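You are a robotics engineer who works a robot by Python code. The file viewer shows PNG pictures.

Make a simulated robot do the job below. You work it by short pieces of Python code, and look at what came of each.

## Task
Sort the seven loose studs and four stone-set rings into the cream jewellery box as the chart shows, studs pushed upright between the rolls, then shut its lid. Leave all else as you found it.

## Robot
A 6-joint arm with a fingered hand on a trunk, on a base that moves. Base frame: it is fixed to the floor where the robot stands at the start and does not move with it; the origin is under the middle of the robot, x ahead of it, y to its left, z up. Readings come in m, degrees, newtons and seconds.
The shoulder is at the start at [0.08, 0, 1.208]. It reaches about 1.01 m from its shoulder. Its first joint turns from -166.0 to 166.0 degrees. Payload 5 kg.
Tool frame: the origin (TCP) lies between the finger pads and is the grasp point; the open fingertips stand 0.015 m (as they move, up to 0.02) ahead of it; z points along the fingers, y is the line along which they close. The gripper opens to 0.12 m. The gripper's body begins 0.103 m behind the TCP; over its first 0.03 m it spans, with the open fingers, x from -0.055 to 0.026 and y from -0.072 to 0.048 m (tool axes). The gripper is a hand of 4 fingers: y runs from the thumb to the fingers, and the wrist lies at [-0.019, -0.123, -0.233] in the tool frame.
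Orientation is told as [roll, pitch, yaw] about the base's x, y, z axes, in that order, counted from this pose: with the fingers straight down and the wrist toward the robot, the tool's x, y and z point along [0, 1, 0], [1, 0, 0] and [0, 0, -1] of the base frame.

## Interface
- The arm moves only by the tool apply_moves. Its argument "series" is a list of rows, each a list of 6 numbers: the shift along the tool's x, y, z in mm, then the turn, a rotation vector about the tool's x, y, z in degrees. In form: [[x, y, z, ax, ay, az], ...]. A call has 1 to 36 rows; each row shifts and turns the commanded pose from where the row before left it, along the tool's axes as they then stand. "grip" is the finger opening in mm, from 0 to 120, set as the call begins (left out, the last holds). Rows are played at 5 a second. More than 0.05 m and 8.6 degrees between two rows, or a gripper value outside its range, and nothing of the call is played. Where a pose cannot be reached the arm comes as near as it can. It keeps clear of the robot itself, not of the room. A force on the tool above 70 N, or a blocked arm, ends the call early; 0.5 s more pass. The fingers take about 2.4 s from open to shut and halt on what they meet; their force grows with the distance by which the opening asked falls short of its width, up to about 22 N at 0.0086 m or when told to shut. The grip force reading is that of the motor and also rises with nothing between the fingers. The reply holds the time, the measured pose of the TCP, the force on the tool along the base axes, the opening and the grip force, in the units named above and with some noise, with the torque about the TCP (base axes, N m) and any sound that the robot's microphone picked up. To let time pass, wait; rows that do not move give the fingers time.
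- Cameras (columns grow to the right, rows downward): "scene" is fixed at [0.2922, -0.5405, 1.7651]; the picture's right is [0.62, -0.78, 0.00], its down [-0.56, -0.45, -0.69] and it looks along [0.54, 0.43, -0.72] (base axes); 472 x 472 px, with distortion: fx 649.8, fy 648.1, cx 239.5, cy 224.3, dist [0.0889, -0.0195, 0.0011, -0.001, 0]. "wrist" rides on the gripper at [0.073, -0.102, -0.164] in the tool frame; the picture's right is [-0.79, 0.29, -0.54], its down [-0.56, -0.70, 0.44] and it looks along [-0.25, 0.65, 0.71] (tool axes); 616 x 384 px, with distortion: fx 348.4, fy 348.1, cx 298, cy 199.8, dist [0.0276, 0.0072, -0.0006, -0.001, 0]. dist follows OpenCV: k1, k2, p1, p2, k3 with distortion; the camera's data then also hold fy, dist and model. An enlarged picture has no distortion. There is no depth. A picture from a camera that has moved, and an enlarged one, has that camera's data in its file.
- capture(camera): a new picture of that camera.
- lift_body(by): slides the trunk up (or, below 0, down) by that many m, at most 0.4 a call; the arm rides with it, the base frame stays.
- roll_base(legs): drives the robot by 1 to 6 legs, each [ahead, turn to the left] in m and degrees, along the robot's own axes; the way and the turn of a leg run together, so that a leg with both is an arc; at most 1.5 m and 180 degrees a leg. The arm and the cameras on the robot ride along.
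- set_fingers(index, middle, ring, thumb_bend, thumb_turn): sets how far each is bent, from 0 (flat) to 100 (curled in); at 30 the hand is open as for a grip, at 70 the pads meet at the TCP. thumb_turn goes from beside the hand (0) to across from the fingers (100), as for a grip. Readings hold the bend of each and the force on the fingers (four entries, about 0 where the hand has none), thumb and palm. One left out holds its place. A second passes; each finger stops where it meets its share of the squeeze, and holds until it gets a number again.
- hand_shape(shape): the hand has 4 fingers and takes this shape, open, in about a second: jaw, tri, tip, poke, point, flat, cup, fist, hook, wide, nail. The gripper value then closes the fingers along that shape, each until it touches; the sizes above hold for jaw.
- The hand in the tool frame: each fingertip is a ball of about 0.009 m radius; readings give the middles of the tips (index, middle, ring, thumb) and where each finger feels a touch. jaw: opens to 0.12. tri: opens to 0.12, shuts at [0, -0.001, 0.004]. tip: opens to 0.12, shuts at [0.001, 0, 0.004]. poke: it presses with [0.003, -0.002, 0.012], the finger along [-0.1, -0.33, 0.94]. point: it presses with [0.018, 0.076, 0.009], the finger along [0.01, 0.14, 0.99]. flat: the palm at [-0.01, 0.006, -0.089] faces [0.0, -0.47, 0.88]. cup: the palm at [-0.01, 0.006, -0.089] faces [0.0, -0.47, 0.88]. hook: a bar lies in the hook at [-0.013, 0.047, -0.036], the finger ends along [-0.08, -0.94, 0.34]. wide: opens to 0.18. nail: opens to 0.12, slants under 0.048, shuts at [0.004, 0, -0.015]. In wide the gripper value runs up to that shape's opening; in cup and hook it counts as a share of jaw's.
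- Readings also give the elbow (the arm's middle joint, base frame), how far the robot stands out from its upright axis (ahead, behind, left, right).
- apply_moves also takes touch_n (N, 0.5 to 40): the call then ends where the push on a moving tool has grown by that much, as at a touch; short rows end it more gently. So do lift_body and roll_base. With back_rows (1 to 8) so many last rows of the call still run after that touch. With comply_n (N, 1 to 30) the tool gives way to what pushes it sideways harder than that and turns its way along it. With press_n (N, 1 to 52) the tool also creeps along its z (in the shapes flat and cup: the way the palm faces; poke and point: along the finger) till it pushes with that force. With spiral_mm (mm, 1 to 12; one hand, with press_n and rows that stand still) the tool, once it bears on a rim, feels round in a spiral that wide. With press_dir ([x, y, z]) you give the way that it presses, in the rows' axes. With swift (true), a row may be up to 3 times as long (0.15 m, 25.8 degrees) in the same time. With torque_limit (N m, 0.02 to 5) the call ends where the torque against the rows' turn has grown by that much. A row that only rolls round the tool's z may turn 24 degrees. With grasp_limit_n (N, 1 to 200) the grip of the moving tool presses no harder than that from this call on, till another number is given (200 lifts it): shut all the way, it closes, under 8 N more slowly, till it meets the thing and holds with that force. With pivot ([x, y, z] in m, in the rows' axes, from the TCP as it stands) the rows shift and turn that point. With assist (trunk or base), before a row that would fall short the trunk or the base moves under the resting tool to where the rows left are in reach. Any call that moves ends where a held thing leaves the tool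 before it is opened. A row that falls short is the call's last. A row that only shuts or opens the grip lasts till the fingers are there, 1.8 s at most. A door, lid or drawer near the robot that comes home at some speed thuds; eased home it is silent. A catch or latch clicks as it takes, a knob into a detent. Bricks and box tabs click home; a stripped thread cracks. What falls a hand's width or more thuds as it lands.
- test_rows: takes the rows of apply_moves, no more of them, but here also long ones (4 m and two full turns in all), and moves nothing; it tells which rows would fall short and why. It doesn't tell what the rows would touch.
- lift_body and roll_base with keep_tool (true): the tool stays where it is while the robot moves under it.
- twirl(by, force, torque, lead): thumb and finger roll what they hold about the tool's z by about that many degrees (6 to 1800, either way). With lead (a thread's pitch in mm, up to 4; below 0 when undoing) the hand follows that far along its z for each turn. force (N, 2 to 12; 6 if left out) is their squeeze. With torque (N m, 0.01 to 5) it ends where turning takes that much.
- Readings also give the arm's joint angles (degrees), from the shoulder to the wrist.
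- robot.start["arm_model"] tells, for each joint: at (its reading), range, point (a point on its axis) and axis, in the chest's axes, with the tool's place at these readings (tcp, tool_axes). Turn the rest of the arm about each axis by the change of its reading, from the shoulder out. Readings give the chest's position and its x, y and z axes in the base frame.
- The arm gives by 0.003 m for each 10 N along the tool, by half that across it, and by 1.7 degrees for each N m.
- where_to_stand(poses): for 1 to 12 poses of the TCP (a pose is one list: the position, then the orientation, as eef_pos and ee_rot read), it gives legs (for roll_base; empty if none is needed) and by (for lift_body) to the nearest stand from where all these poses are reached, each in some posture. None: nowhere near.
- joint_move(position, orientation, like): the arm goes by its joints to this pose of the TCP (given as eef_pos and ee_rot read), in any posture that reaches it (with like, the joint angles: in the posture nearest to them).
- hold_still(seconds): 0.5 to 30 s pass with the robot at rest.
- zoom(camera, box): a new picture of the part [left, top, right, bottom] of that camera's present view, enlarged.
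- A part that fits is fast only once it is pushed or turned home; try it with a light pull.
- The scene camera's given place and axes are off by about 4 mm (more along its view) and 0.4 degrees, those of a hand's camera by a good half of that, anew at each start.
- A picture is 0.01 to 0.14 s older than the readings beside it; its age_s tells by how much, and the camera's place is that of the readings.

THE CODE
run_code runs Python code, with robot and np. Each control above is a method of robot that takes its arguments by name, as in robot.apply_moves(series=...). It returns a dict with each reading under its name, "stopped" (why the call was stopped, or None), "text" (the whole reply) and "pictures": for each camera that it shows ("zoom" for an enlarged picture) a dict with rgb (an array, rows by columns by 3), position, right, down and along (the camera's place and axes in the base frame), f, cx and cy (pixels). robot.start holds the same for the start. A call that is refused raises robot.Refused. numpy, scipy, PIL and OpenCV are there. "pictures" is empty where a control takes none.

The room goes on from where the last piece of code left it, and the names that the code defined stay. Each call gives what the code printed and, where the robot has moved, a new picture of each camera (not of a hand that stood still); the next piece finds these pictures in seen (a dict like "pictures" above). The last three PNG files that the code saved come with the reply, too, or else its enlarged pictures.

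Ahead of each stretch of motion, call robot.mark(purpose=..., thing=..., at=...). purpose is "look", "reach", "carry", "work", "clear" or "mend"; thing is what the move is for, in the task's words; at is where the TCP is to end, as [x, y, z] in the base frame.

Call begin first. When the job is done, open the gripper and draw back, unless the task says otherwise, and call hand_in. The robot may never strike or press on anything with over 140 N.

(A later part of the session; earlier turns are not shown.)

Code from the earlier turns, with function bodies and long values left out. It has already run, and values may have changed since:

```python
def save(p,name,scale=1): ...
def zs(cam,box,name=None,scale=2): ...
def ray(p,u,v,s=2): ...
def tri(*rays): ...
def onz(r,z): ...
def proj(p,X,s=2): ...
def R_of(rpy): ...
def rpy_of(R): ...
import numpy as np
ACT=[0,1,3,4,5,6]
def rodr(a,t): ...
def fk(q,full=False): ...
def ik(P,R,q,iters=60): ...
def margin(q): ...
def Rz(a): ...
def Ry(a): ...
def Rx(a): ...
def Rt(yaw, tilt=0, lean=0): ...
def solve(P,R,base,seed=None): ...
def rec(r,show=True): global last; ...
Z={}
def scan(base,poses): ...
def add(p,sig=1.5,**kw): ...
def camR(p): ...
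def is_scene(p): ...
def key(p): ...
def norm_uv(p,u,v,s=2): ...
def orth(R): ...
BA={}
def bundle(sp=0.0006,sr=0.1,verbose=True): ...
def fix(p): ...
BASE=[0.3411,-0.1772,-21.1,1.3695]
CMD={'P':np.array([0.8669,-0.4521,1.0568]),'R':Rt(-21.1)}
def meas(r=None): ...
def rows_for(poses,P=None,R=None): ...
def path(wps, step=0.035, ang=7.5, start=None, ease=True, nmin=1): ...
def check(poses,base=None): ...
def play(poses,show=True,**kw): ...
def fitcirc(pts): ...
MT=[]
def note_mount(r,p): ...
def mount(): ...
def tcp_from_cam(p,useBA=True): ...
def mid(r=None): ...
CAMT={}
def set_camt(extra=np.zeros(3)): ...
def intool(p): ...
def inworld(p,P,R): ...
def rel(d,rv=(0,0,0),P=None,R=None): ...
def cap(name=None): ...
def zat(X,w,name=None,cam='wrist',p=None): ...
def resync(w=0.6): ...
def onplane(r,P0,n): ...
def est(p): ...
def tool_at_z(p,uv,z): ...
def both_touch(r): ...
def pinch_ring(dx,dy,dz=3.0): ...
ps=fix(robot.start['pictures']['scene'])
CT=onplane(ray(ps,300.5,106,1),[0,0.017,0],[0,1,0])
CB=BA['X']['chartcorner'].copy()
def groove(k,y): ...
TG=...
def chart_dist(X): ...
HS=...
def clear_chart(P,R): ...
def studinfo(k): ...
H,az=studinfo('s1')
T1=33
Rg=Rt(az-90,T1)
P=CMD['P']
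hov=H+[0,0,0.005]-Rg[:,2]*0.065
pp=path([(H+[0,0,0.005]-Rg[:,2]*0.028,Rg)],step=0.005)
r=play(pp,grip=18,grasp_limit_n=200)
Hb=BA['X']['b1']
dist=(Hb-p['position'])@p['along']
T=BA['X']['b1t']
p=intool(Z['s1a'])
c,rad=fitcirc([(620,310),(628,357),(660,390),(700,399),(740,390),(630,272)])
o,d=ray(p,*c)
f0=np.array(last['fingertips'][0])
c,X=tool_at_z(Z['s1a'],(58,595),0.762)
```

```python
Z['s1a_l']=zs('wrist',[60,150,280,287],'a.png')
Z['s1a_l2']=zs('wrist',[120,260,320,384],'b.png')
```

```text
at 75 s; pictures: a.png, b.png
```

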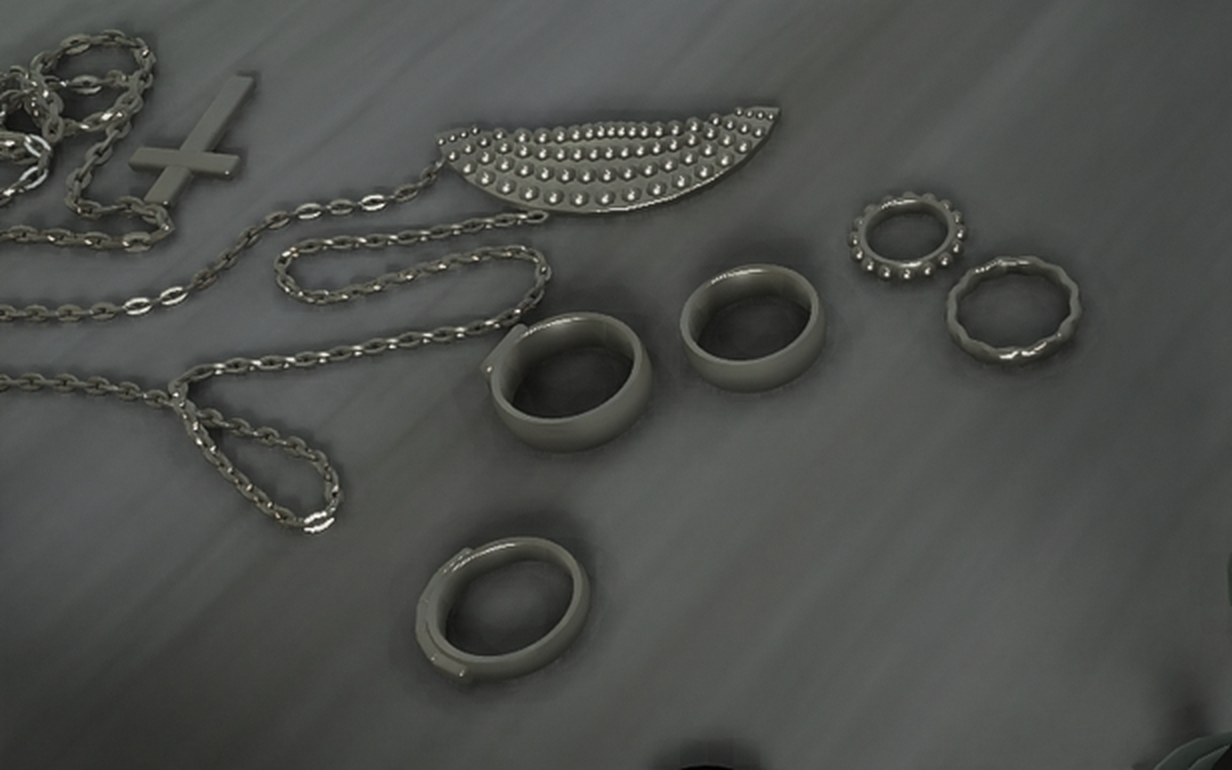

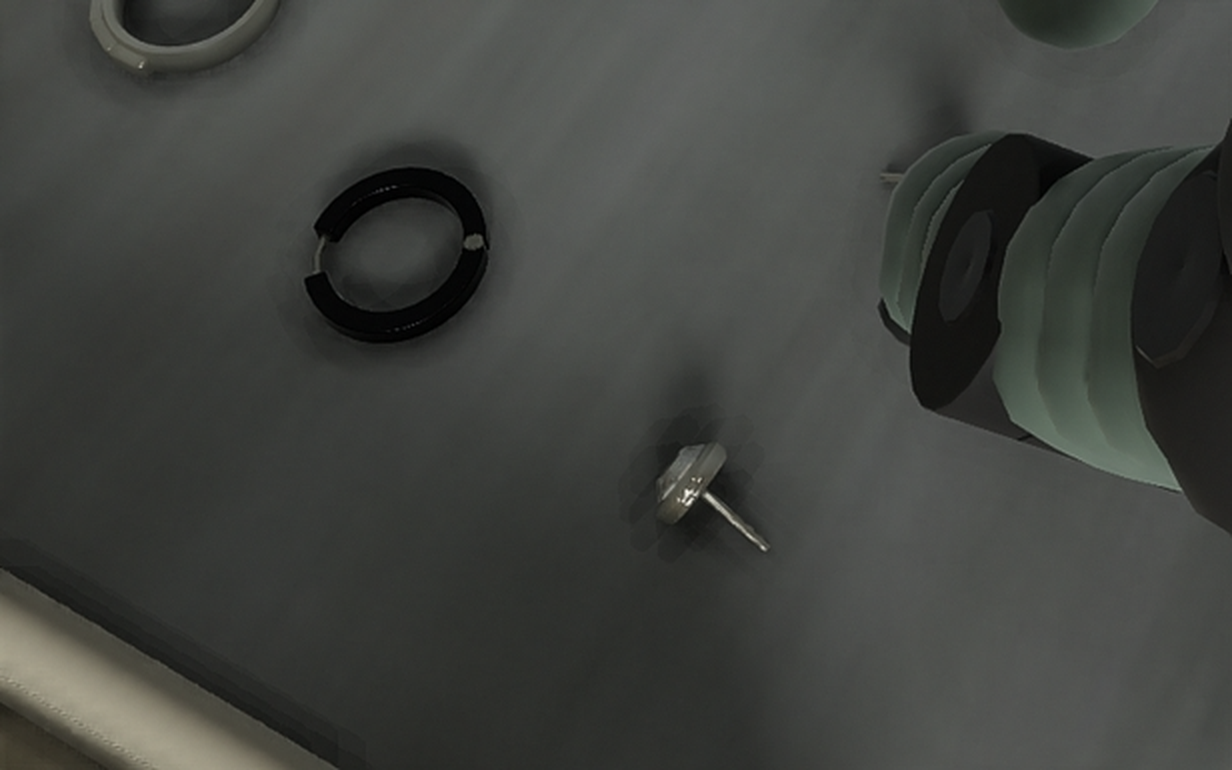

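```python
add(Z['s1a_l'],2,cross=(187,159),wingtip=(779,109),beaded=(908,235),plate=(509,609))
add(Z['s1a_l2'],2.5,hoop=(397,255),cr=(692,483),crt=(768,549),s1t=(880,177))
bundle(verbose=False);set_camt();print(CAMT['t'],'view noise',BA['n'][key(Z['s1a'])])
Pc,Rc=tcp_from_cam(Z['s1a']);print(Pc,rpy_of(Rc),tcp_from_cam(Z['s1a'],False)[0],meas()[0],last['ee_rot'])
for k in ['s1','s1t','hoop','cr','crt']: print(k,BA['X'][k],Rc.T@(BA['X'][k]-Pc))
for k,v in BA['n'].items(): print(np.round(k[:3],3),np.round(v,2))
print(np.array([m[0] for m in MT])*1e3)
```

```text
mount [ 0.34  1.24  0.86 -0.16 -0.04 -0.04] +- [0.46 0.52 0.51 0.08 0.07 0.07]
scene [ 1.55 -5.1   5.84  0.6   0.35  0.07] +- [3.6  3.58 1.81 0.16 0.16 0.11]
rms 0.5069153636723528
[ 0.0724 -0.1009 -0.1639] view noise [-0.7062 -0.43    0.119  -0.0196 -0.0636  0.0064]
[ 0.97   -0.2886  0.7941] [ 32.9191  -0.0672 -80.4852] [ 0.969  -0.2887  0.794 ] [ 0.9675 -0.2891  0.7948] [33.0, -0.1, -80.5]
s1 [ 0.9823 -0.2887  0.7643] [-0.006   0.0021  0.0316]
s1t [ 0.9909 -0.2871  0.7606] [-0.0007  0.002   0.0394]
hoop [ 1.0304 -0.2563  0.7617] [ 0.0369 -0.0219  0.0625]
cr [ 0.9898 -0.2497  0.7647] [ 0.0058 -0.0352  0.0388]
crt [ 0.9809 -0.2486  0.7608] [-0.0035 -0.0377  0.0374]
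[0.491 0.006 1.061] [ 0.16  0.41 -0.01 -0.1   0.03  0.08]
[0.491 0.005 1.301] [-0.03  0.06 -0.19  0.    0.   -0.02]
[ 0.8   -0.347  1.302] [-0.15 -0.01  0.41  0.04  0.    0.  ]
[ 0.801 -0.348  1.221] [-0.02  0.01 -0.46 -0.04 -0.01  0.04]
[ 0.556 -0.446  1.302] [-0.19  0.01 -0.12  0.   -0.07 -0.01]
[ 0.775 -0.534  0.969] [ 0.19 -0.42 -0.23  0.   -0.   -0.01]
[ 0.863 -0.336  0.984] [ 0.04 -0.26  0.06  0.05 -0.01  0.01]
[ 0.775 -0.536  0.92 ] [-0.11  0.21 -0.04 -0.02 -0.01  0.  ]
[ 0.906 -0.208  0.945] [ 0.58 -0.44  0.56 -0.01  0.04 -0.01]
[ 0.907 -0.208  0.944] [ 0.3   0.1  -0.06 -0.01  0.03 -0.01]
[ 0.955 -0.274  0.932] [-0.77  0.14 -0.66 -0.01 -0.06  0.01]
[ 0.857 -0.472  0.927] [-0.32  0.63 -0.24  0.   -0.01 -0.03]
[ 0.948 -0.178  0.942] [ 0.49 -0.37  0.26  0.03  0.06  0.03]
[ 0.813 -0.295  0.924] [ 0.12 -0.55  0.16  0.08  0.01 -0.05]
[ 0.964 -0.069  0.946] [ 0.32  1.44  0.48 -0.02  0.06 -0.04]
[ 0.925 -0.194  0.972] [-0.71 -0.43  0.12 -0.02 -0.06  0.01]
[[  75.2876  -98.7124 -164.7414]
 [  73.8875  -99.7126 -164.6456]
 [  73.9311 -102.0021 -165.0076]
 [  74.265  -101.5638 -166.0299]
 [  73.3171  -99.1214 -164.4   ]
 [  73.0117 -100.9894 -165.3   ]
 [  73.7822 -100.9839 -165.024 ]
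 [  72.7292 -100.5029 -165.3272]
 [  72.8934 -100.3887 -165.3275]
 [  73.29    -99.6709 -165.3545]
 [  73.6201 -100.1042 -164.5543]
 [  72.6398 -100.9526 -164.2735]
 [  71.36   -101.8806 -164.7781]
 [  71.6459 -100.4095 -165.8682]
 [  73.0087 -101.3782 -163.3379]
 [  71.4253  -99.7996 -164.2151]
 [  73.032  -100.4849 -164.4   ]
 [  72.8243 -100.8943 -166.5794]
 [  74.0279 -100.6122 -164.7775]
 [  75.1636 -101.145  -165.5624]
 [  75.5655 -100.3063 -165.1372]
 [  76.9143 -102.3766 -163.7876]
 [  74.8483 -100.7799 -163.1283]]
at 75 s; pictures: none, as the robot has not moved
```

```python
ZD=0.7602
CMID=np.array([0.0012,-0.0022,0.0036])
def pick_pose(H,az,tilt,height,back=0.0027,cm=None):
    R=Rt(az-90,tilt);h=np.array([np.cos(np.radians(az)),np.sin(np.radians(az)),0])
    C=np.r_[H[:2],ZD+height]-back*h
    return C-R@(CMID if cm is None else cm),R
CMD['P'],CMD['R']=Pc,Rc
H,az=studinfo('s1');print(az)
tg,Rg=pick_pose(H,az,33,0.0135)
pp=path([(tg+[-0.002,0,0.007],Rg),(tg,Rg)],step=0.009)
print(check(pp),tg)
r=play(pp);cap('s1b')
Z['s1b']=zs('wrist',[240,225,340,290],'a.png')
Z['s1b_l']=zs('wrist',[60,140,300,360],'b.png')
```

```text
10.326864387496377
('margin 50, max step 2', array([-22.,   3.,  93., -36., -63.,  99.])) [ 0.9771 -0.2919  0.7761]
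t 76.4 rows 3 stop None pos [0.9752, -0.2949, 0.7758] err mm [-1.9 -3.  -0.3] deg [-0.02  0.1  -0.43] F [-0.2, 0.9, 0.5] open 0.0151 ff [0.0, 0.0, 0.0, 0.0, 1.1, 0.0] chest z 1.3697
  tips [0.0018, 0.0188, 0.0054] [0.0013, -0.0193, 0.0044] {'touch': [None, None, None, [-0.0073, -0.0212, 0.0152]], "joints allow a turn about the tool's z of": [100.0, -50.0], 'stops so far': 1}
at 76 s; pictures: scene, wrist, a.png, b.png
```

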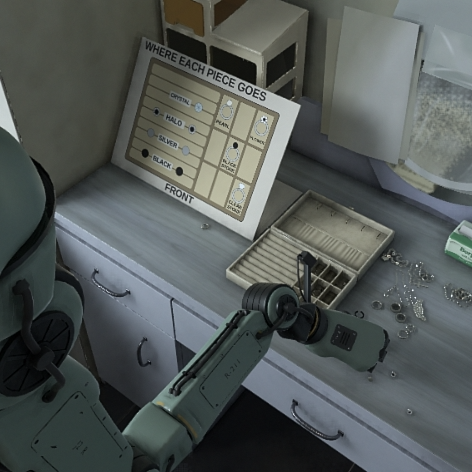

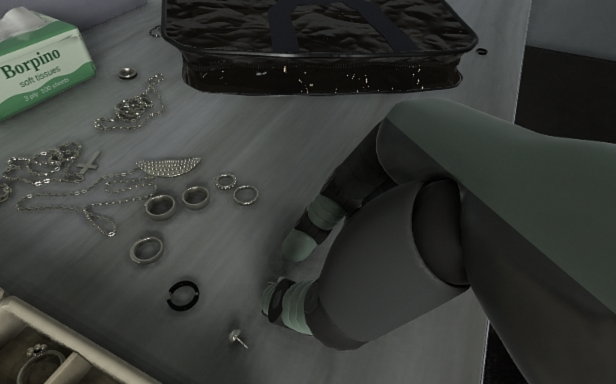

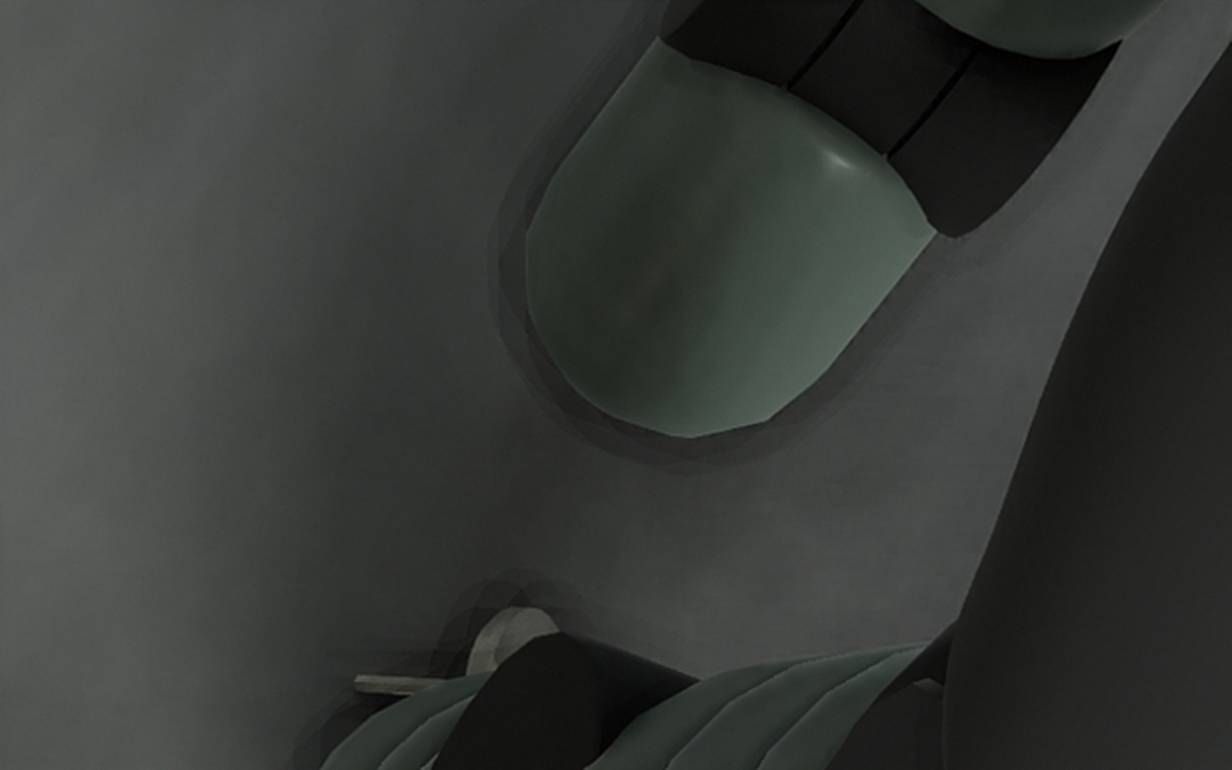

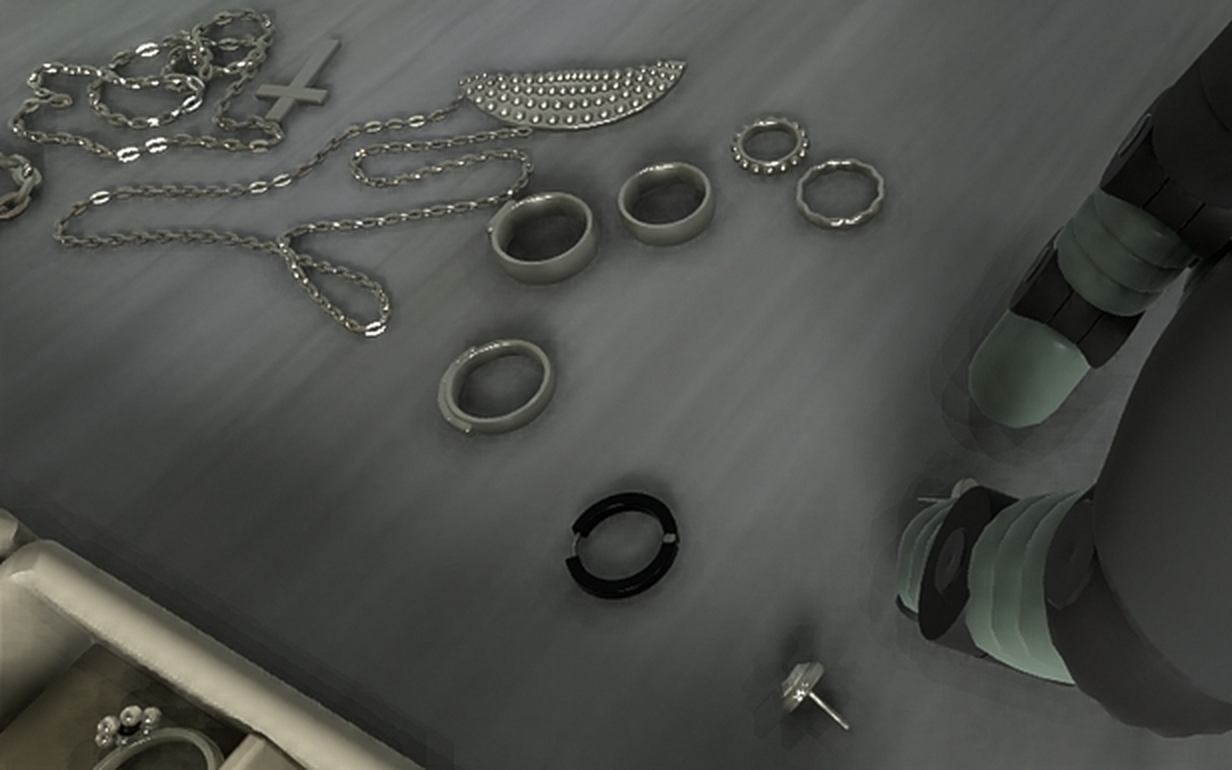

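```python
NMID=np.array([0.003,-0.0012,-0.0058])   # middle of the nails' lowest edge, tool frame
def npose(H,az,tilt,s,clear):
    # head's centre s along the nail line; the nails' low corner 'clear' above the desk
    R=Rt(az-90,tilt);h=np.array([np.cos(np.radians(az)),np.sin(np.radians(az)),0]);t=np.radians(tilt)
    zc=ZD+clear+0.0063*np.sin(abs(t))
    e=(H[2]-(ZD+0.0063*np.sin(abs(t)))-s*np.sin(t))/np.cos(t)
    C=np.r_[H[:2],zc]-h*(s*np.cos(t)-e*np.sin(t))
    return C-R@NMID,R
resync()
T1=11
tg,Rg=npose(H,az,T1,0.0033,0.004)
robot.mark(purpose='mend',thing='silver stud',at=[round(float(v),4) for v in tg])
pp=path([(tg+[-0.003,-0.004,0.04],Rg)],step=0.02)
r=play(pp)
r=rec(robot.hand_shape(shape='nail'))
pp=path([(tg+[-0.001,-0.001,0.022],Rg)],step=0.003,ease=False)+path([(tg,Rg)],step=0.008,start=(tg+[-0.001,-0.001,0.022],Rg))
print(len(pp),tg)
r=play(pp,grip=12);cap('s1c')
Z['s1c']=zs('wrist',[255,230,345,290],'a.png')
Z['s1c_l']=zs('wrist',[60,120,320,360],'b.png')
```

```text
t 77.4 rows 3 stop None pos [0.9731, -0.2954, 0.7996] err mm [-1.9 -0.7  0.5] deg [-0.21  0.06  0.07] F [0.1, -0.1, -0.2] open 0.0151 ff [0.1, 0.0, 0.0, 0.0, 0.0, 0.1] chest z 1.3683
  tips [0.0018, 0.0188, 0.0054] [0.0013, -0.0193, 0.0044] {"joints allow a turn about the tool's z of": [70.0, -240.0], 'stops so far': 1}
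t 78.3 stop None pos [0.9729, -0.2956, 0.7998] rot [10.9, -0.2, -79.6] F [0.5, -0.3, 0.0] open 0.117 ff [0.0, 0.1, 0.0, 0.0, 0.1, 0.0]
10 [ 0.978  -0.2907  0.7591]
t 80.8 rows 10 stop None pos [0.9768, -0.292, 0.7579] err mm [-1.2 -1.3 -1.2] deg [-0.21  0.06  0.07] F [0.6, 0.0, 0.2] open 0.0144 ff [0.1, 0.0, 0.0, 0.0, 0.0, 0.1] chest z 1.3674
  tips [0.005, 0.015, -0.0143] [0.0029, -0.0194, -0.0161] {"joints allow a turn about the tool's z of": [100.0, -240.0], 'stops so far': 1}
at 81 s; pictures: scene, wrist, a.png, b.png
```

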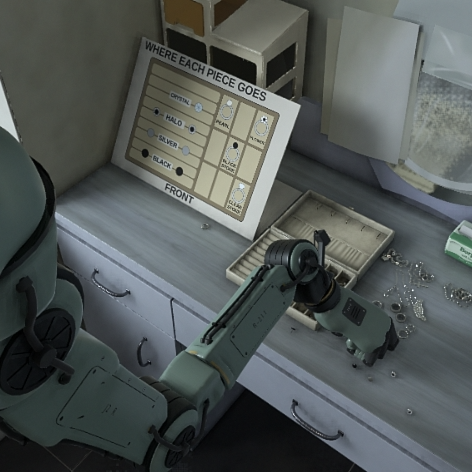

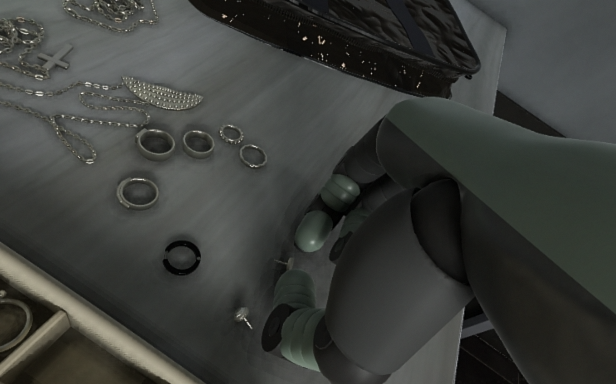

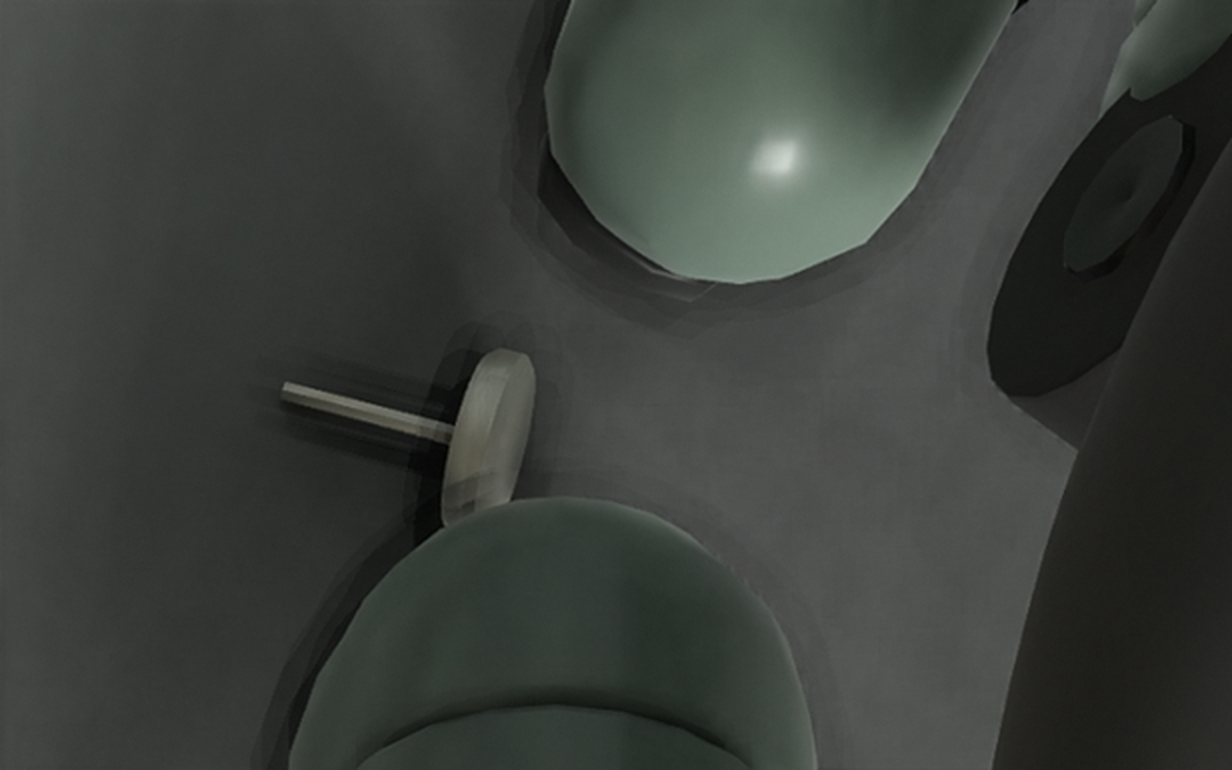

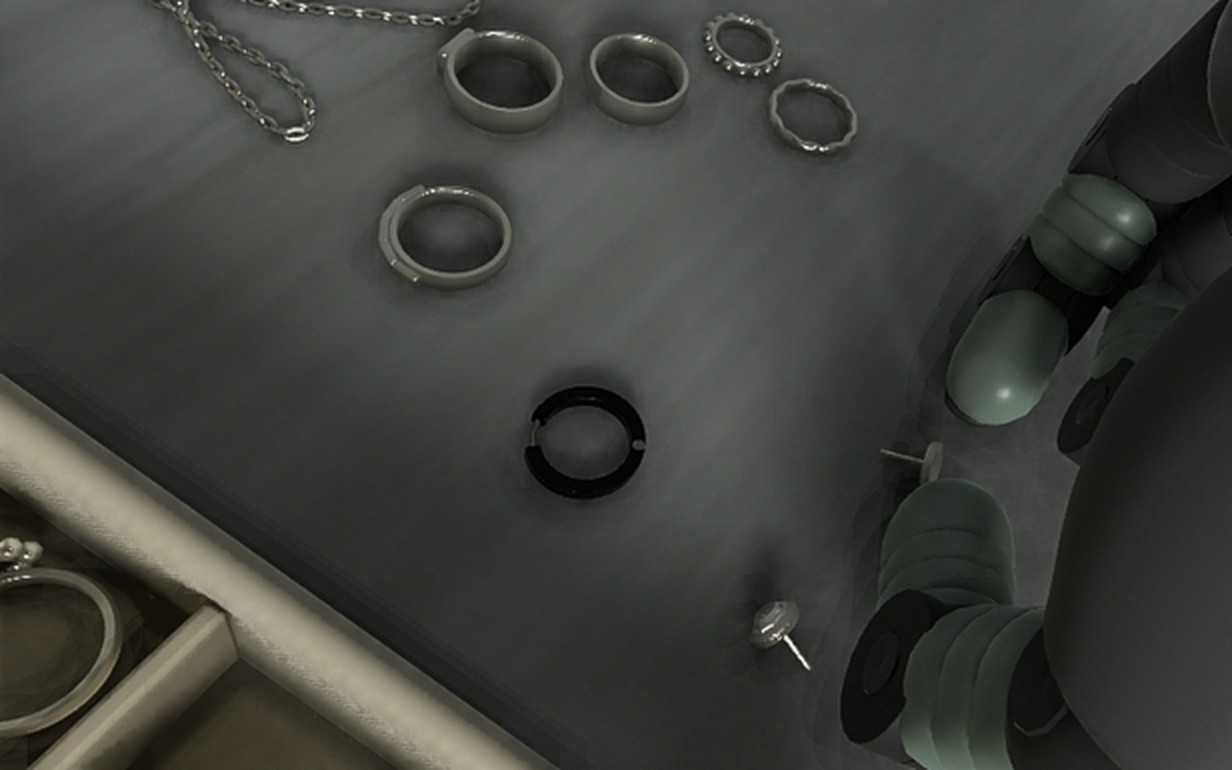

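```python
add(Z['s1c_l'],2,beaded=(742,45),plate=(448,236),hoop=(585,442),cr=(776,624),crt=(809,669))
add(Z['s1c'],4,s1=(487,440),s1t=(282,391))
add(Z['s1b_l'],2,cross=(293,93),wingtip=(686,62),beaded=(769,146),plate=(498,385),hoop=(622,545),cr=(803,686),crt=(847,729))
add(Z['s1b'],4,s1t=(355,683))
bundle(verbose=False);set_camt();print(CAMT['t'],'view noise',BA['n'][key(Z['s1c'])])
Pc,Rc=tcp_from_cam(Z['s1c']);print(Pc,rpy_of(Rc),meas()[0])
for k in ['s1','s1t']: print(k,BA['X'][k],Rc.T@(BA['X'][k]-Pc))
p=intool(Z['s1c'])
for uv in [(538,195),(575,243),(692,300),(716,284)]: print('nail',onz(ray(p,*uv),-0.0058))
c,rad=fitcirc([(545,95),(552,158),(597,218),(660,268),(740,283),(865,243),(915,188)]);o,d=ray(p,*c);f0=np.array(last['fingertips'][0]);print('index',c,rad,o+d*((f0-o)@d),onz((o,d),-0.0145))
c,rad=fitcirc([(310,690),(360,600),(425,540),(500,503),(570,496),(660,516),(720,560),(790,665)]);o,d=ray(p,*c);f0=np.array(last['fingertips'][3]);print('thumb',c,rad,o+d*((f0-o)@d),onz((o,d),-0.0161))
Pb,Rb=tcp_from_cam(Z['s1b']);print('desk by the nail touch',(Pb+Rb@np.array([-0.0073,-0.0212,0.0152]))[2])
```

```text
mount [ 0.04  1.17  0.74 -0.19 -0.02 -0.04] +- [0.37 0.44 0.49 0.07 0.06 0.07]
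scene [ 1.21 -5.13  5.98  0.59  0.36  0.08] +- [3.58 3.57 1.76 0.16 0.16 0.11]
rms 0.5034168283805184
[ 0.0727 -0.1011 -0.1638] view noise [-0.3154  0.0345  0.0558 -0.0028 -0.0323 -0.0151]
[ 0.977  -0.2903  0.7581] [ 10.962   -0.2559 -79.6311] [ 0.9768 -0.292   0.7579]
s1 [ 0.982  -0.2888  0.7644] [ 0.0063 -0.0005 -0.0052]
s1t [ 0.9906 -0.2871  0.7606] [ 0.0142 -0.0006  0.0002]
nail [ 0.0084  0.0115 -0.0058]
nail [ 0.0059  0.0104 -0.0058]
nail [-0.0005  0.0114 -0.0058]
nail [-0.0014  0.0129 -0.0058]
index [742.8981  83.8148] 200.6162322098655 [ 0.0049  0.016  -0.0152] [ 0.0046  0.0166 -0.0145]
thumb [556.6342 746.0686] 248.67782010933524 [ 0.0037 -0.0178 -0.0166] [ 0.0035 -0.0175 -0.0161]
desk by the nail touch 0.7584827215228199
at 81 s; pictures: none, as the robot has not moved
```

```python
CMD['P'],CMD['R']=Pc,Rc
def down_dir(): return [round(float(v),4) for v in CMD['R'].T@np.array([0,0,-1.])]
robot.mark(purpose='reach',thing='silver stud',at=[0.977,-0.2903,0.755])
a=(CMD['P']+[0,0,-0.0015],CMD['R'])
r=play([a,a,a],press_n=2,press_dir=down_dir())
Z['s1d']=zs('wrist',[255,230,345,290],'a.png')
if both_touch(r):
    a=(CMD['P'].copy(),CMD['R'].copy())
    r=play([a]*6,grip=0,grasp_limit_n=4,press_n=2,press_dir=down_dir())
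    Z['s1e']=zs('wrist',[255,230,345,290],'b.png')
```

```text
t 81.7 rows 3 stop None pos [0.9762, -0.2915, 0.7548] err mm [-0.8 -1.2 -1.8] deg [0.04 0.07 0.03] F [0.3, -0.3, 0.5] open 0.0109 ff [0.1, 0.1, 0.0, 0.0, 0.0, 0.0] chest z 1.3674
  tips [0.0048, 0.0164, -0.0142] [0.0028, -0.0174, -0.0159] {'mean force': [0.3, -0.08, -0.4], "joints allow a turn about the tool's z of": [100.0, -240.0], 'stops so far': 1}
at 82 s; pictures: scene, wrist, a.png
```

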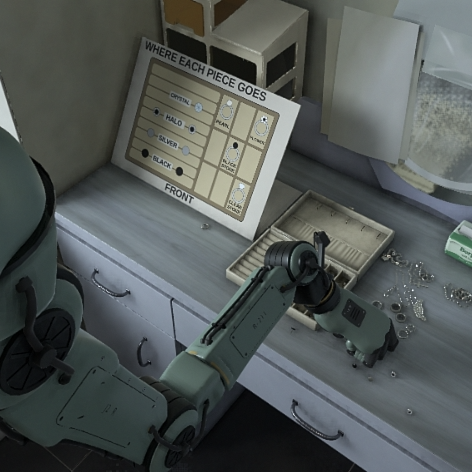

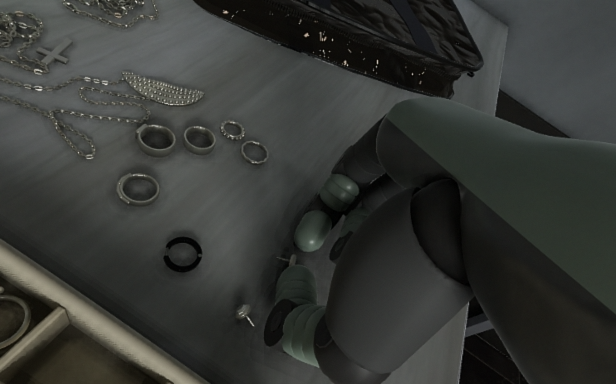

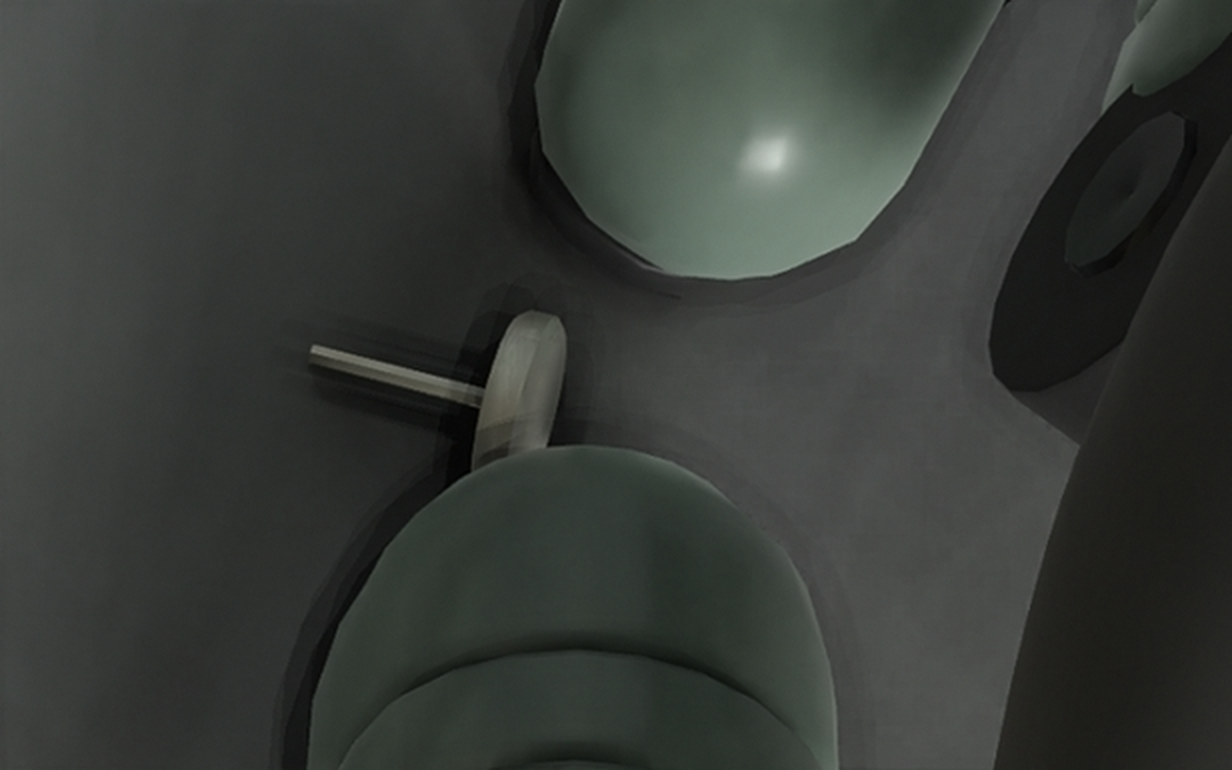

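```python
a=(CMD['P'].copy(),CMD['R'].copy())
r=play([a]*6,grip=0,grasp_limit_n=4)
Z['s1e']=zs('wrist',[255,230,345,290],'b.png')
```

```text
t 83.6 rows 6 stop None pos [0.9763, -0.2915, 0.7549] err mm [0.1 0.  0.1] deg [0.04 0.07 0.03] F [0.1, -0.4, 0.2] open 0.0 ff [0.0, 0.0, 0.0, 0.0, 0.0, 0.0] chest z 1.3674
  tips [0.006, 0.0064, -0.0142] [0.0035, -0.0091, -0.0171] {'mean force': [-0.19, -0.07, 0.17], "joints allow a turn about the tool's z of": [100.0, -240.0], 'stops so far': 1}
at 84 s; pictures: scene, wrist, b.png
```

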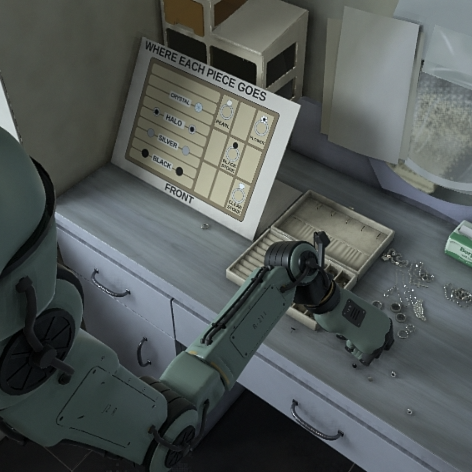

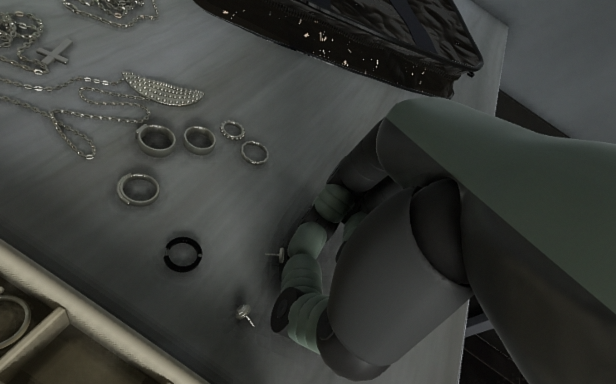

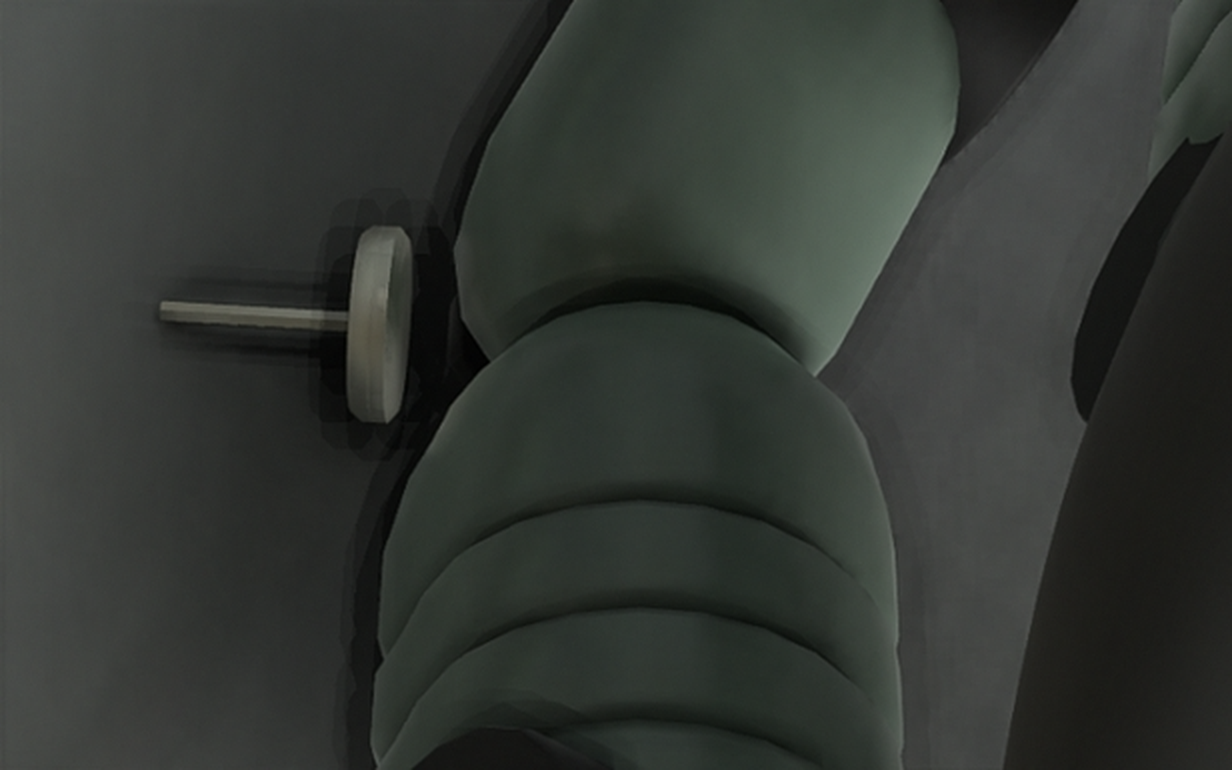

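```python
Z['s1e_l']=zs('wrist',[60,120,320,360],'b.png')
P_,R_=est(Z['s1e'])
pw=inworld(Z['s1e'],P_,R_)
print('hoop check',onz(ray(inworld(Z['s1e_l'],P_,R_),591,429),BA['X']['hoop'][2]),BA['X']['hoop'])
Hn=onz(ray(pw,380,324),0.7644);Tn=onz(ray(pw,160,311),0.7606);d=Tn-Hn;print(Hn,Tn,np.degrees(np.arctan2(d[1],d[0])),np.linalg.norm(d))
for k,(H_,az_) in {'s1':(Hn,17),'b2':studinfo('b2'),'s2':studinfo('s2'),'h1':studinfo('h1'),'h2':studinfo('h2')}.items():
    out=[]
    for t in (-55,-62,-67):
        R=Rt(az_+90,t);q=solve(H_,R,BASE)
        out.append(None if q is None else (np.round(q[ACT]),int(margin(q))))
    print(k,out, 'cam',H_+Rt(az_+90,-62)@np.array([0.07,-0.102,-0.156]))
for nm,(k,y) in TG.items():
    P=np.array([groove(k,y),y,0.776]);s=nm+' '
    for yw in (30,45,60,75,90,105):
        R=Rt(yw,0);q=solve(P,R,BASE)
        s+=' | %d: m%s c%d'%(yw,'--' if q is None else int(margin(q)),clear_chart(P,R)*1e3)
    print(s)
```

```text
hoop check [ 1.0294 -0.2578  0.7619] [ 1.03   -0.2564  0.7619]
[ 0.9883 -0.2888  0.7644] [ 0.9963 -0.2852  0.7606] 23.99688884118916 0.009563735054943316
s1 [(array([   9.,   20.,   62.,   63.,  -86., -164.]), 7), (array([  10.,   19.,   60.,   69.,  -85., -173.]), 0), (array([  11.,   19.,   57.,   73.,  -84., -179.]), -7)] cam [ 0.855  -0.4362  0.7758]
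b2 [(array([   9.,   -3.,   91.,   60.,  -63., -144.]), 28), (array([  10.,   -4.,   89.,   67.,  -59., -155.]), 16), (array([  11.,   -5.,   87.,   74.,  -57., -164.]), 8)] cam [ 0.7375 -0.369   0.7757]
s2 [(array([  19.,   15.,   69.,   62.,  -95., -167.]), 5), (array([  20.,   15.,   65.,   67.,  -94., -175.]), -2), (array([ 21.,  15.,  62.,  70., -94., 179.]), -7)] cam [ 0.7867 -0.49    0.7756]
h1 [(array([  17.,   10.,   76.,   63.,  -76., -154.]), 17), (array([  18.,    8.,   74.,   69.,  -74., -164.]), 8), (array([  19.,    8.,   72.,   74.,  -73., -171.]), 0)] cam [ 0.7763 -0.4593  0.7757]
h2 [(array([  27.,   17.,   66.,   62.,  -94., -167.]), 5), (array([  28.,   17.,   63.,   67.,  -93., -175.]), -2), (array([ 29.,  17.,  60.,  71., -92., 179.]), -7)] cam [ 0.7511 -0.5474  0.7758]
g1L  | 30: m48 c65 | 45: m44 c67 | 60: m38 c60 | 75: m32 c59 | 90: m25 c62 | 105: m20 c70
g1R  | 30: m46 c100 | 45: m41 c99 | 60: m34 c101 | 75: m28 c97 | 90: m22 c93 | 105: m17 c94
g3L  | 30: m50 c40 | 45: m46 c44 | 60: m40 c39 | 75: m34 c34 | 90: m29 c36 | 105: m25 c43
g3R  | 30: m48 c84 | 45: m43 c81 | 60: m36 c81 | 75: m30 c83 | 90: m25 c77 | 105: m22 c75
g5L  | 30: m52 c18 | 45: m48 c18 | 60: m43 c25 | 75: m37 c15 | 90: m34 c12 | 105: m-- c17
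g5R  | 30: m50 c74 | 45: m45 c67 | 60: m39 c65 | 75: m34 c68 | 90: m30 c66 | 105: m-- c61
g7R  | 30: m52 c70 | 45: m48 c62 | 60: m43 c57 | 75: m38 c56 | 90: m-- c59 | 105: m-- c52
at 84 s; pictures: b.png
```

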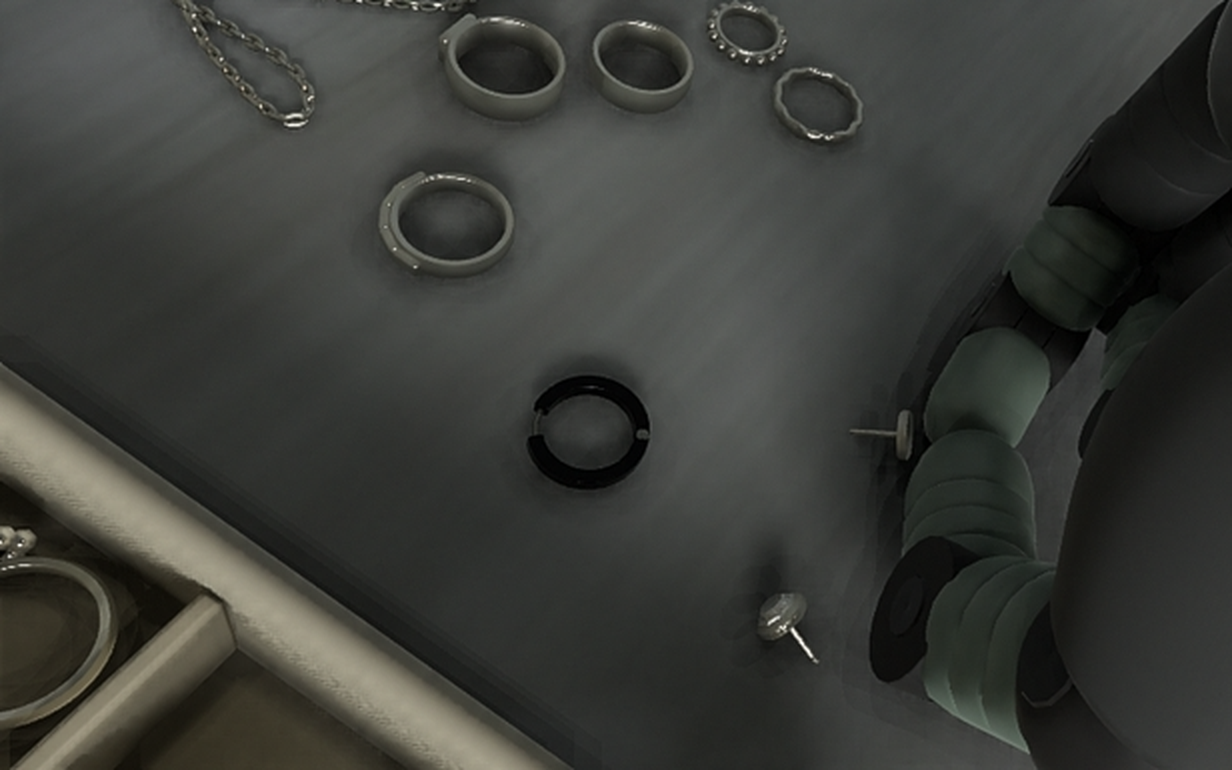

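```python
for sz in (1.37,1.33,1.30,1.27):
    B_=BASE[:3]+[sz];s='%.2f '%sz
    for k,(H_,az_) in {'s1':(Hn,18),'b2':studinfo('b2'),'s2':studinfo('s2'),'h1':studinfo('h1'),'h2':studinfo('h2')}.items():
        for t in (-56,-62):
            q=solve(H_,Rt(az_+90,t),B_);s+=' %s/%d:%s'%(k,t,'--' if q is None else int(margin(q)))
    s+=' ||'
    for nm,yw in [('g1L',85),('g1R',85),('g3L',70),('g3R',70),('g5L',60),('g5R',60),('g7R',60)]:
        k,y=TG[nm];q=solve([groove(k,y),y,0.776],Rt(yw,-5),B_);s+=' %s:%s'%(nm,'--' if q is None else int(margin(q)))
    for k in ('b1','cr'):
        H_,az_=studinfo(k);q=solve(H_,Rt(az_-90,0),B_);s+=' %s:%s'%(k,'--' if q is None else int(margin(q)))
    print(s, 'elbow z',fk(solve([groove(1,-0.095),-0.095,0.776],Rt(85,-5),B_),True)[2][2]+[B_[0],B_[1],sz])
```

```text
1.37  s1/-56:5 s1/-62:-1 b2/-56:26 b2/-62:16 s2/-56:4 s2/-62:-2 h1/-56:16 h1/-62:8 h2/-56:4 h2/-62:-2 || g1L:30 g1R:26 g3L:39 g3R:35 g5L:45 g5R:42 g7R:45 b1:12 cr:22 elbow z [ 0.6069 -0.1099  1.0121]
1.33  s1/-56:12 s1/-62:5 b2/-56:33 b2/-62:23 s2/-56:10 s2/-62:4 h1/-56:22 h1/-62:14 h2/-56:10 h2/-62:4 || g1L:25 g1R:21 g3L:33 g3R:29 g5L:39 g5R:36 g7R:39 b1:6 cr:16 elbow z [ 0.6087 -0.1092  0.9732]
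1.30  s1/-56:17 s1/-62:10 b2/-56:37 b2/-62:28 s2/-56:14 s2/-62:9 h1/-56:27 h1/-62:19 h2/-56:15 h2/-62:9 || g1L:21 g1R:17 g3L:29 g3R:25 g5L:35 g5R:32 g7R:35 b1:3 cr:12 elbow z [ 0.6126 -0.1078  0.9455]
1.27  s1/-56:20 s1/-62:15 b2/-56:39 b2/-62:33 s2/-56:12 s2/-62:13 h1/-56:31 h1/-62:24 h2/-56:13 h2/-62:13 || g1L:17 g1R:13 g3L:25 g3R:22 g5L:31 g5R:28 g7R:31 b1:0 cr:8 elbow z [ 0.6184 -0.1058  0.9192]
at 84 s; pictures: none, as the robot has not moved
```

```python
def box_dist(X,lo,hi):
    d=np.maximum(np.maximum(np.array(lo)-X,X-np.array(hi)),0);return np.linalg.norm(d)
OBST={'desk':([0.868,-1,0.70],[1.45,0.4,0.7602]),'box':([0.9445,-0.2125,0.76],[1.25,0.002,0.787]),'pouch':([0.93,-0.72,0.76],[1.2,-0.5,0.805]),'tissue':([1.26,-0.43,0.76],[1.34,-0.28,0.83])}
HS2={'cam':((0.078,-0.11,-0.173),0.028),'wrist':((-0.019,-0.123,-0.233),0.055),'flange':((-0.015,-0.07,-0.17),0.045),'imcp':((0.008,0.025,-0.09),0.018),'rmcp':((-0.04,0.025,-0.09),0.018),'palm':((-0.015,-0.02,-0.125),0.042),
     'ipip':((0.005,0.04,-0.05),0.011),'idip':((0.005,0.028,-0.027),0.010),'tmcp':((0.002,-0.05,-0.062),0.014),'tip':((0.003,-0.038,-0.024),0.0115),'mpip':((-0.014,0.038,-0.036),0.0105),'rpip':((-0.036,0.031,-0.043),0.0105),'ib':((0.0045,0.016,-0.0147),0.009),'tb':((0.0035,-0.017,-0.0163),0.009)}
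def clearance(poses):
    res={}
    for P,R in poses:
        for n,(c,rad) in HS2.items():
            X=P+R@np.array(c)
            for o,(lo,hi) in OBST.items(): res[(n,o)]=min(res.get((n,o),9),box_dist(X,lo,hi)-rad)
            res[(n,'chart')]=min(res.get((n,'chart'),9),chart_dist(X)-rad)
    return [(k,round(v*1e3,1)) for k,v in sorted(res.items(),key=lambda kv:kv[1])[:6]]
HEADT=np.array([0.0075,-0.0008,-0.009])
def cpose(H,az,tilt=-62,up=0.0,back=0.0,ht=None):
    R=Rt(az+90,tilt);h=np.array([np.cos(np.radians(az)),np.sin(np.radians(az)),0])
    return H+[0,0,up]-back*h-R@(HEADT if ht is None else ht),R
resync()
H,az=studinfo('s2');print(H,az)
tg,Rg=cpose(H,az,up=0.008+0.058,back=0.004)
P=CMD['P']
pp=path([(P+[-0.006,-0.003,0.028],Rt(-68,8)),(np.array([0.945,-0.32,0.825]),Rt(0,-5)),(np.array([0.925,-0.338,0.832]),Rt(62,-32)),(tg,Rg)],step=0.035,ang=7.6)
print(len(pp),check(pp),clearance(pp[3:]))
print(clearance([cpose(H,az)]))
```

```text
[ 0.9206 -0.3431  0.7641] 16.763426638162784
27 ('margin 9, max step 11', array([  20.,   13.,   79.,   68.,  -98., -163.])) [(('ib', 'desk'), np.float64(44.7)), (('tb', 'desk'), np.float64(45.4)), (('tip', 'desk'), np.float64(50.0)), (('tip', 'box'), np.float64(54.3)), (('idip', 'desk'), np.float64(56.3)), (('mpip', 'desk'), np.float64(63.3))]
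[(('ib', 'desk'), np.float64(0.3)), (('tb', 'desk'), np.float64(1.9)), (('tip', 'desk'), np.float64(3.5)), (('idip', 'desk'), np.float64(4.6)), (('ipip', 'desk'), np.float64(14.4)), (('tmcp', 'desk'), np.float64(19.7))]
at 84 s; pictures: none, as the robot has not moved
```

```python
tf,_=cpose(H,az)
robot.mark(purpose='reach',thing='silver stud',at=[round(float(v),4) for v in tf])
r=play(pp[:3])   # rise clear of the stud before the nails open
r=play(pp[3:],grip=12)
r=rec(robot.lift_body(by=-0.056));BASE[3]=r['chest position'][2];print(r['chest position'],r['joint angles'])
cap('s2a')
Z['s2a']=zs('wrist',[255,230,345,290],'a.png')
Z['s2a_s']=zat(H+[-0.02,0,0.01],110,'b.png',cam='scene')
```

```text
t 84.6 rows 3 stop None pos [0.9659, -0.2962, 0.7916] err mm [-1.   0.4  0.4] deg [-0.02  0.24 -0.04] F [0.4, -0.4, 0.3] open 0.0 ff [0.0, 0.0, 0.0, 0.0, 0.0, 0.0] chest z 1.3674
  tips [0.006, 0.0064, -0.0142] [0.0035, -0.0091, -0.0171] {"joints allow a turn about the tool's z of": [120.0, -220.0], 'stops so far': 1}
t 89.9 rows 24 stop None pos [0.9274, -0.3422, 0.8332] err mm [-0.2 -2.   0.7] deg [ 0.4  -0.3   0.14] F [-0.1, -0.2, 0.3] open 0.0114 ff [0.0, 0.1, 0.0, 0.0, 0.0, 0.1] chest z 1.3674
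  tips [0.0043, 0.015, -0.0155] [0.0023, -0.0155, -0.0163] {"joints allow a turn about the tool's z of": [150.0, -10.0], 'stops so far': 1}
t 91.1 stop None pos [0.9264, -0.3421, 0.7781] rot [-62.4, -0.3, 106.8] F [-0.2, -0.5, 0.7] open 0.0114 ff [0.0, 0.0, 0.0, 0.1, 0.1, 0.0]
[0.3408, -0.1761, 1.3117] [20.0, 13.9, 0.0, 78.6, 68.5, -98.6, -163.1]
at 91 s; pictures: scene, wrist, a.png, b.png
```

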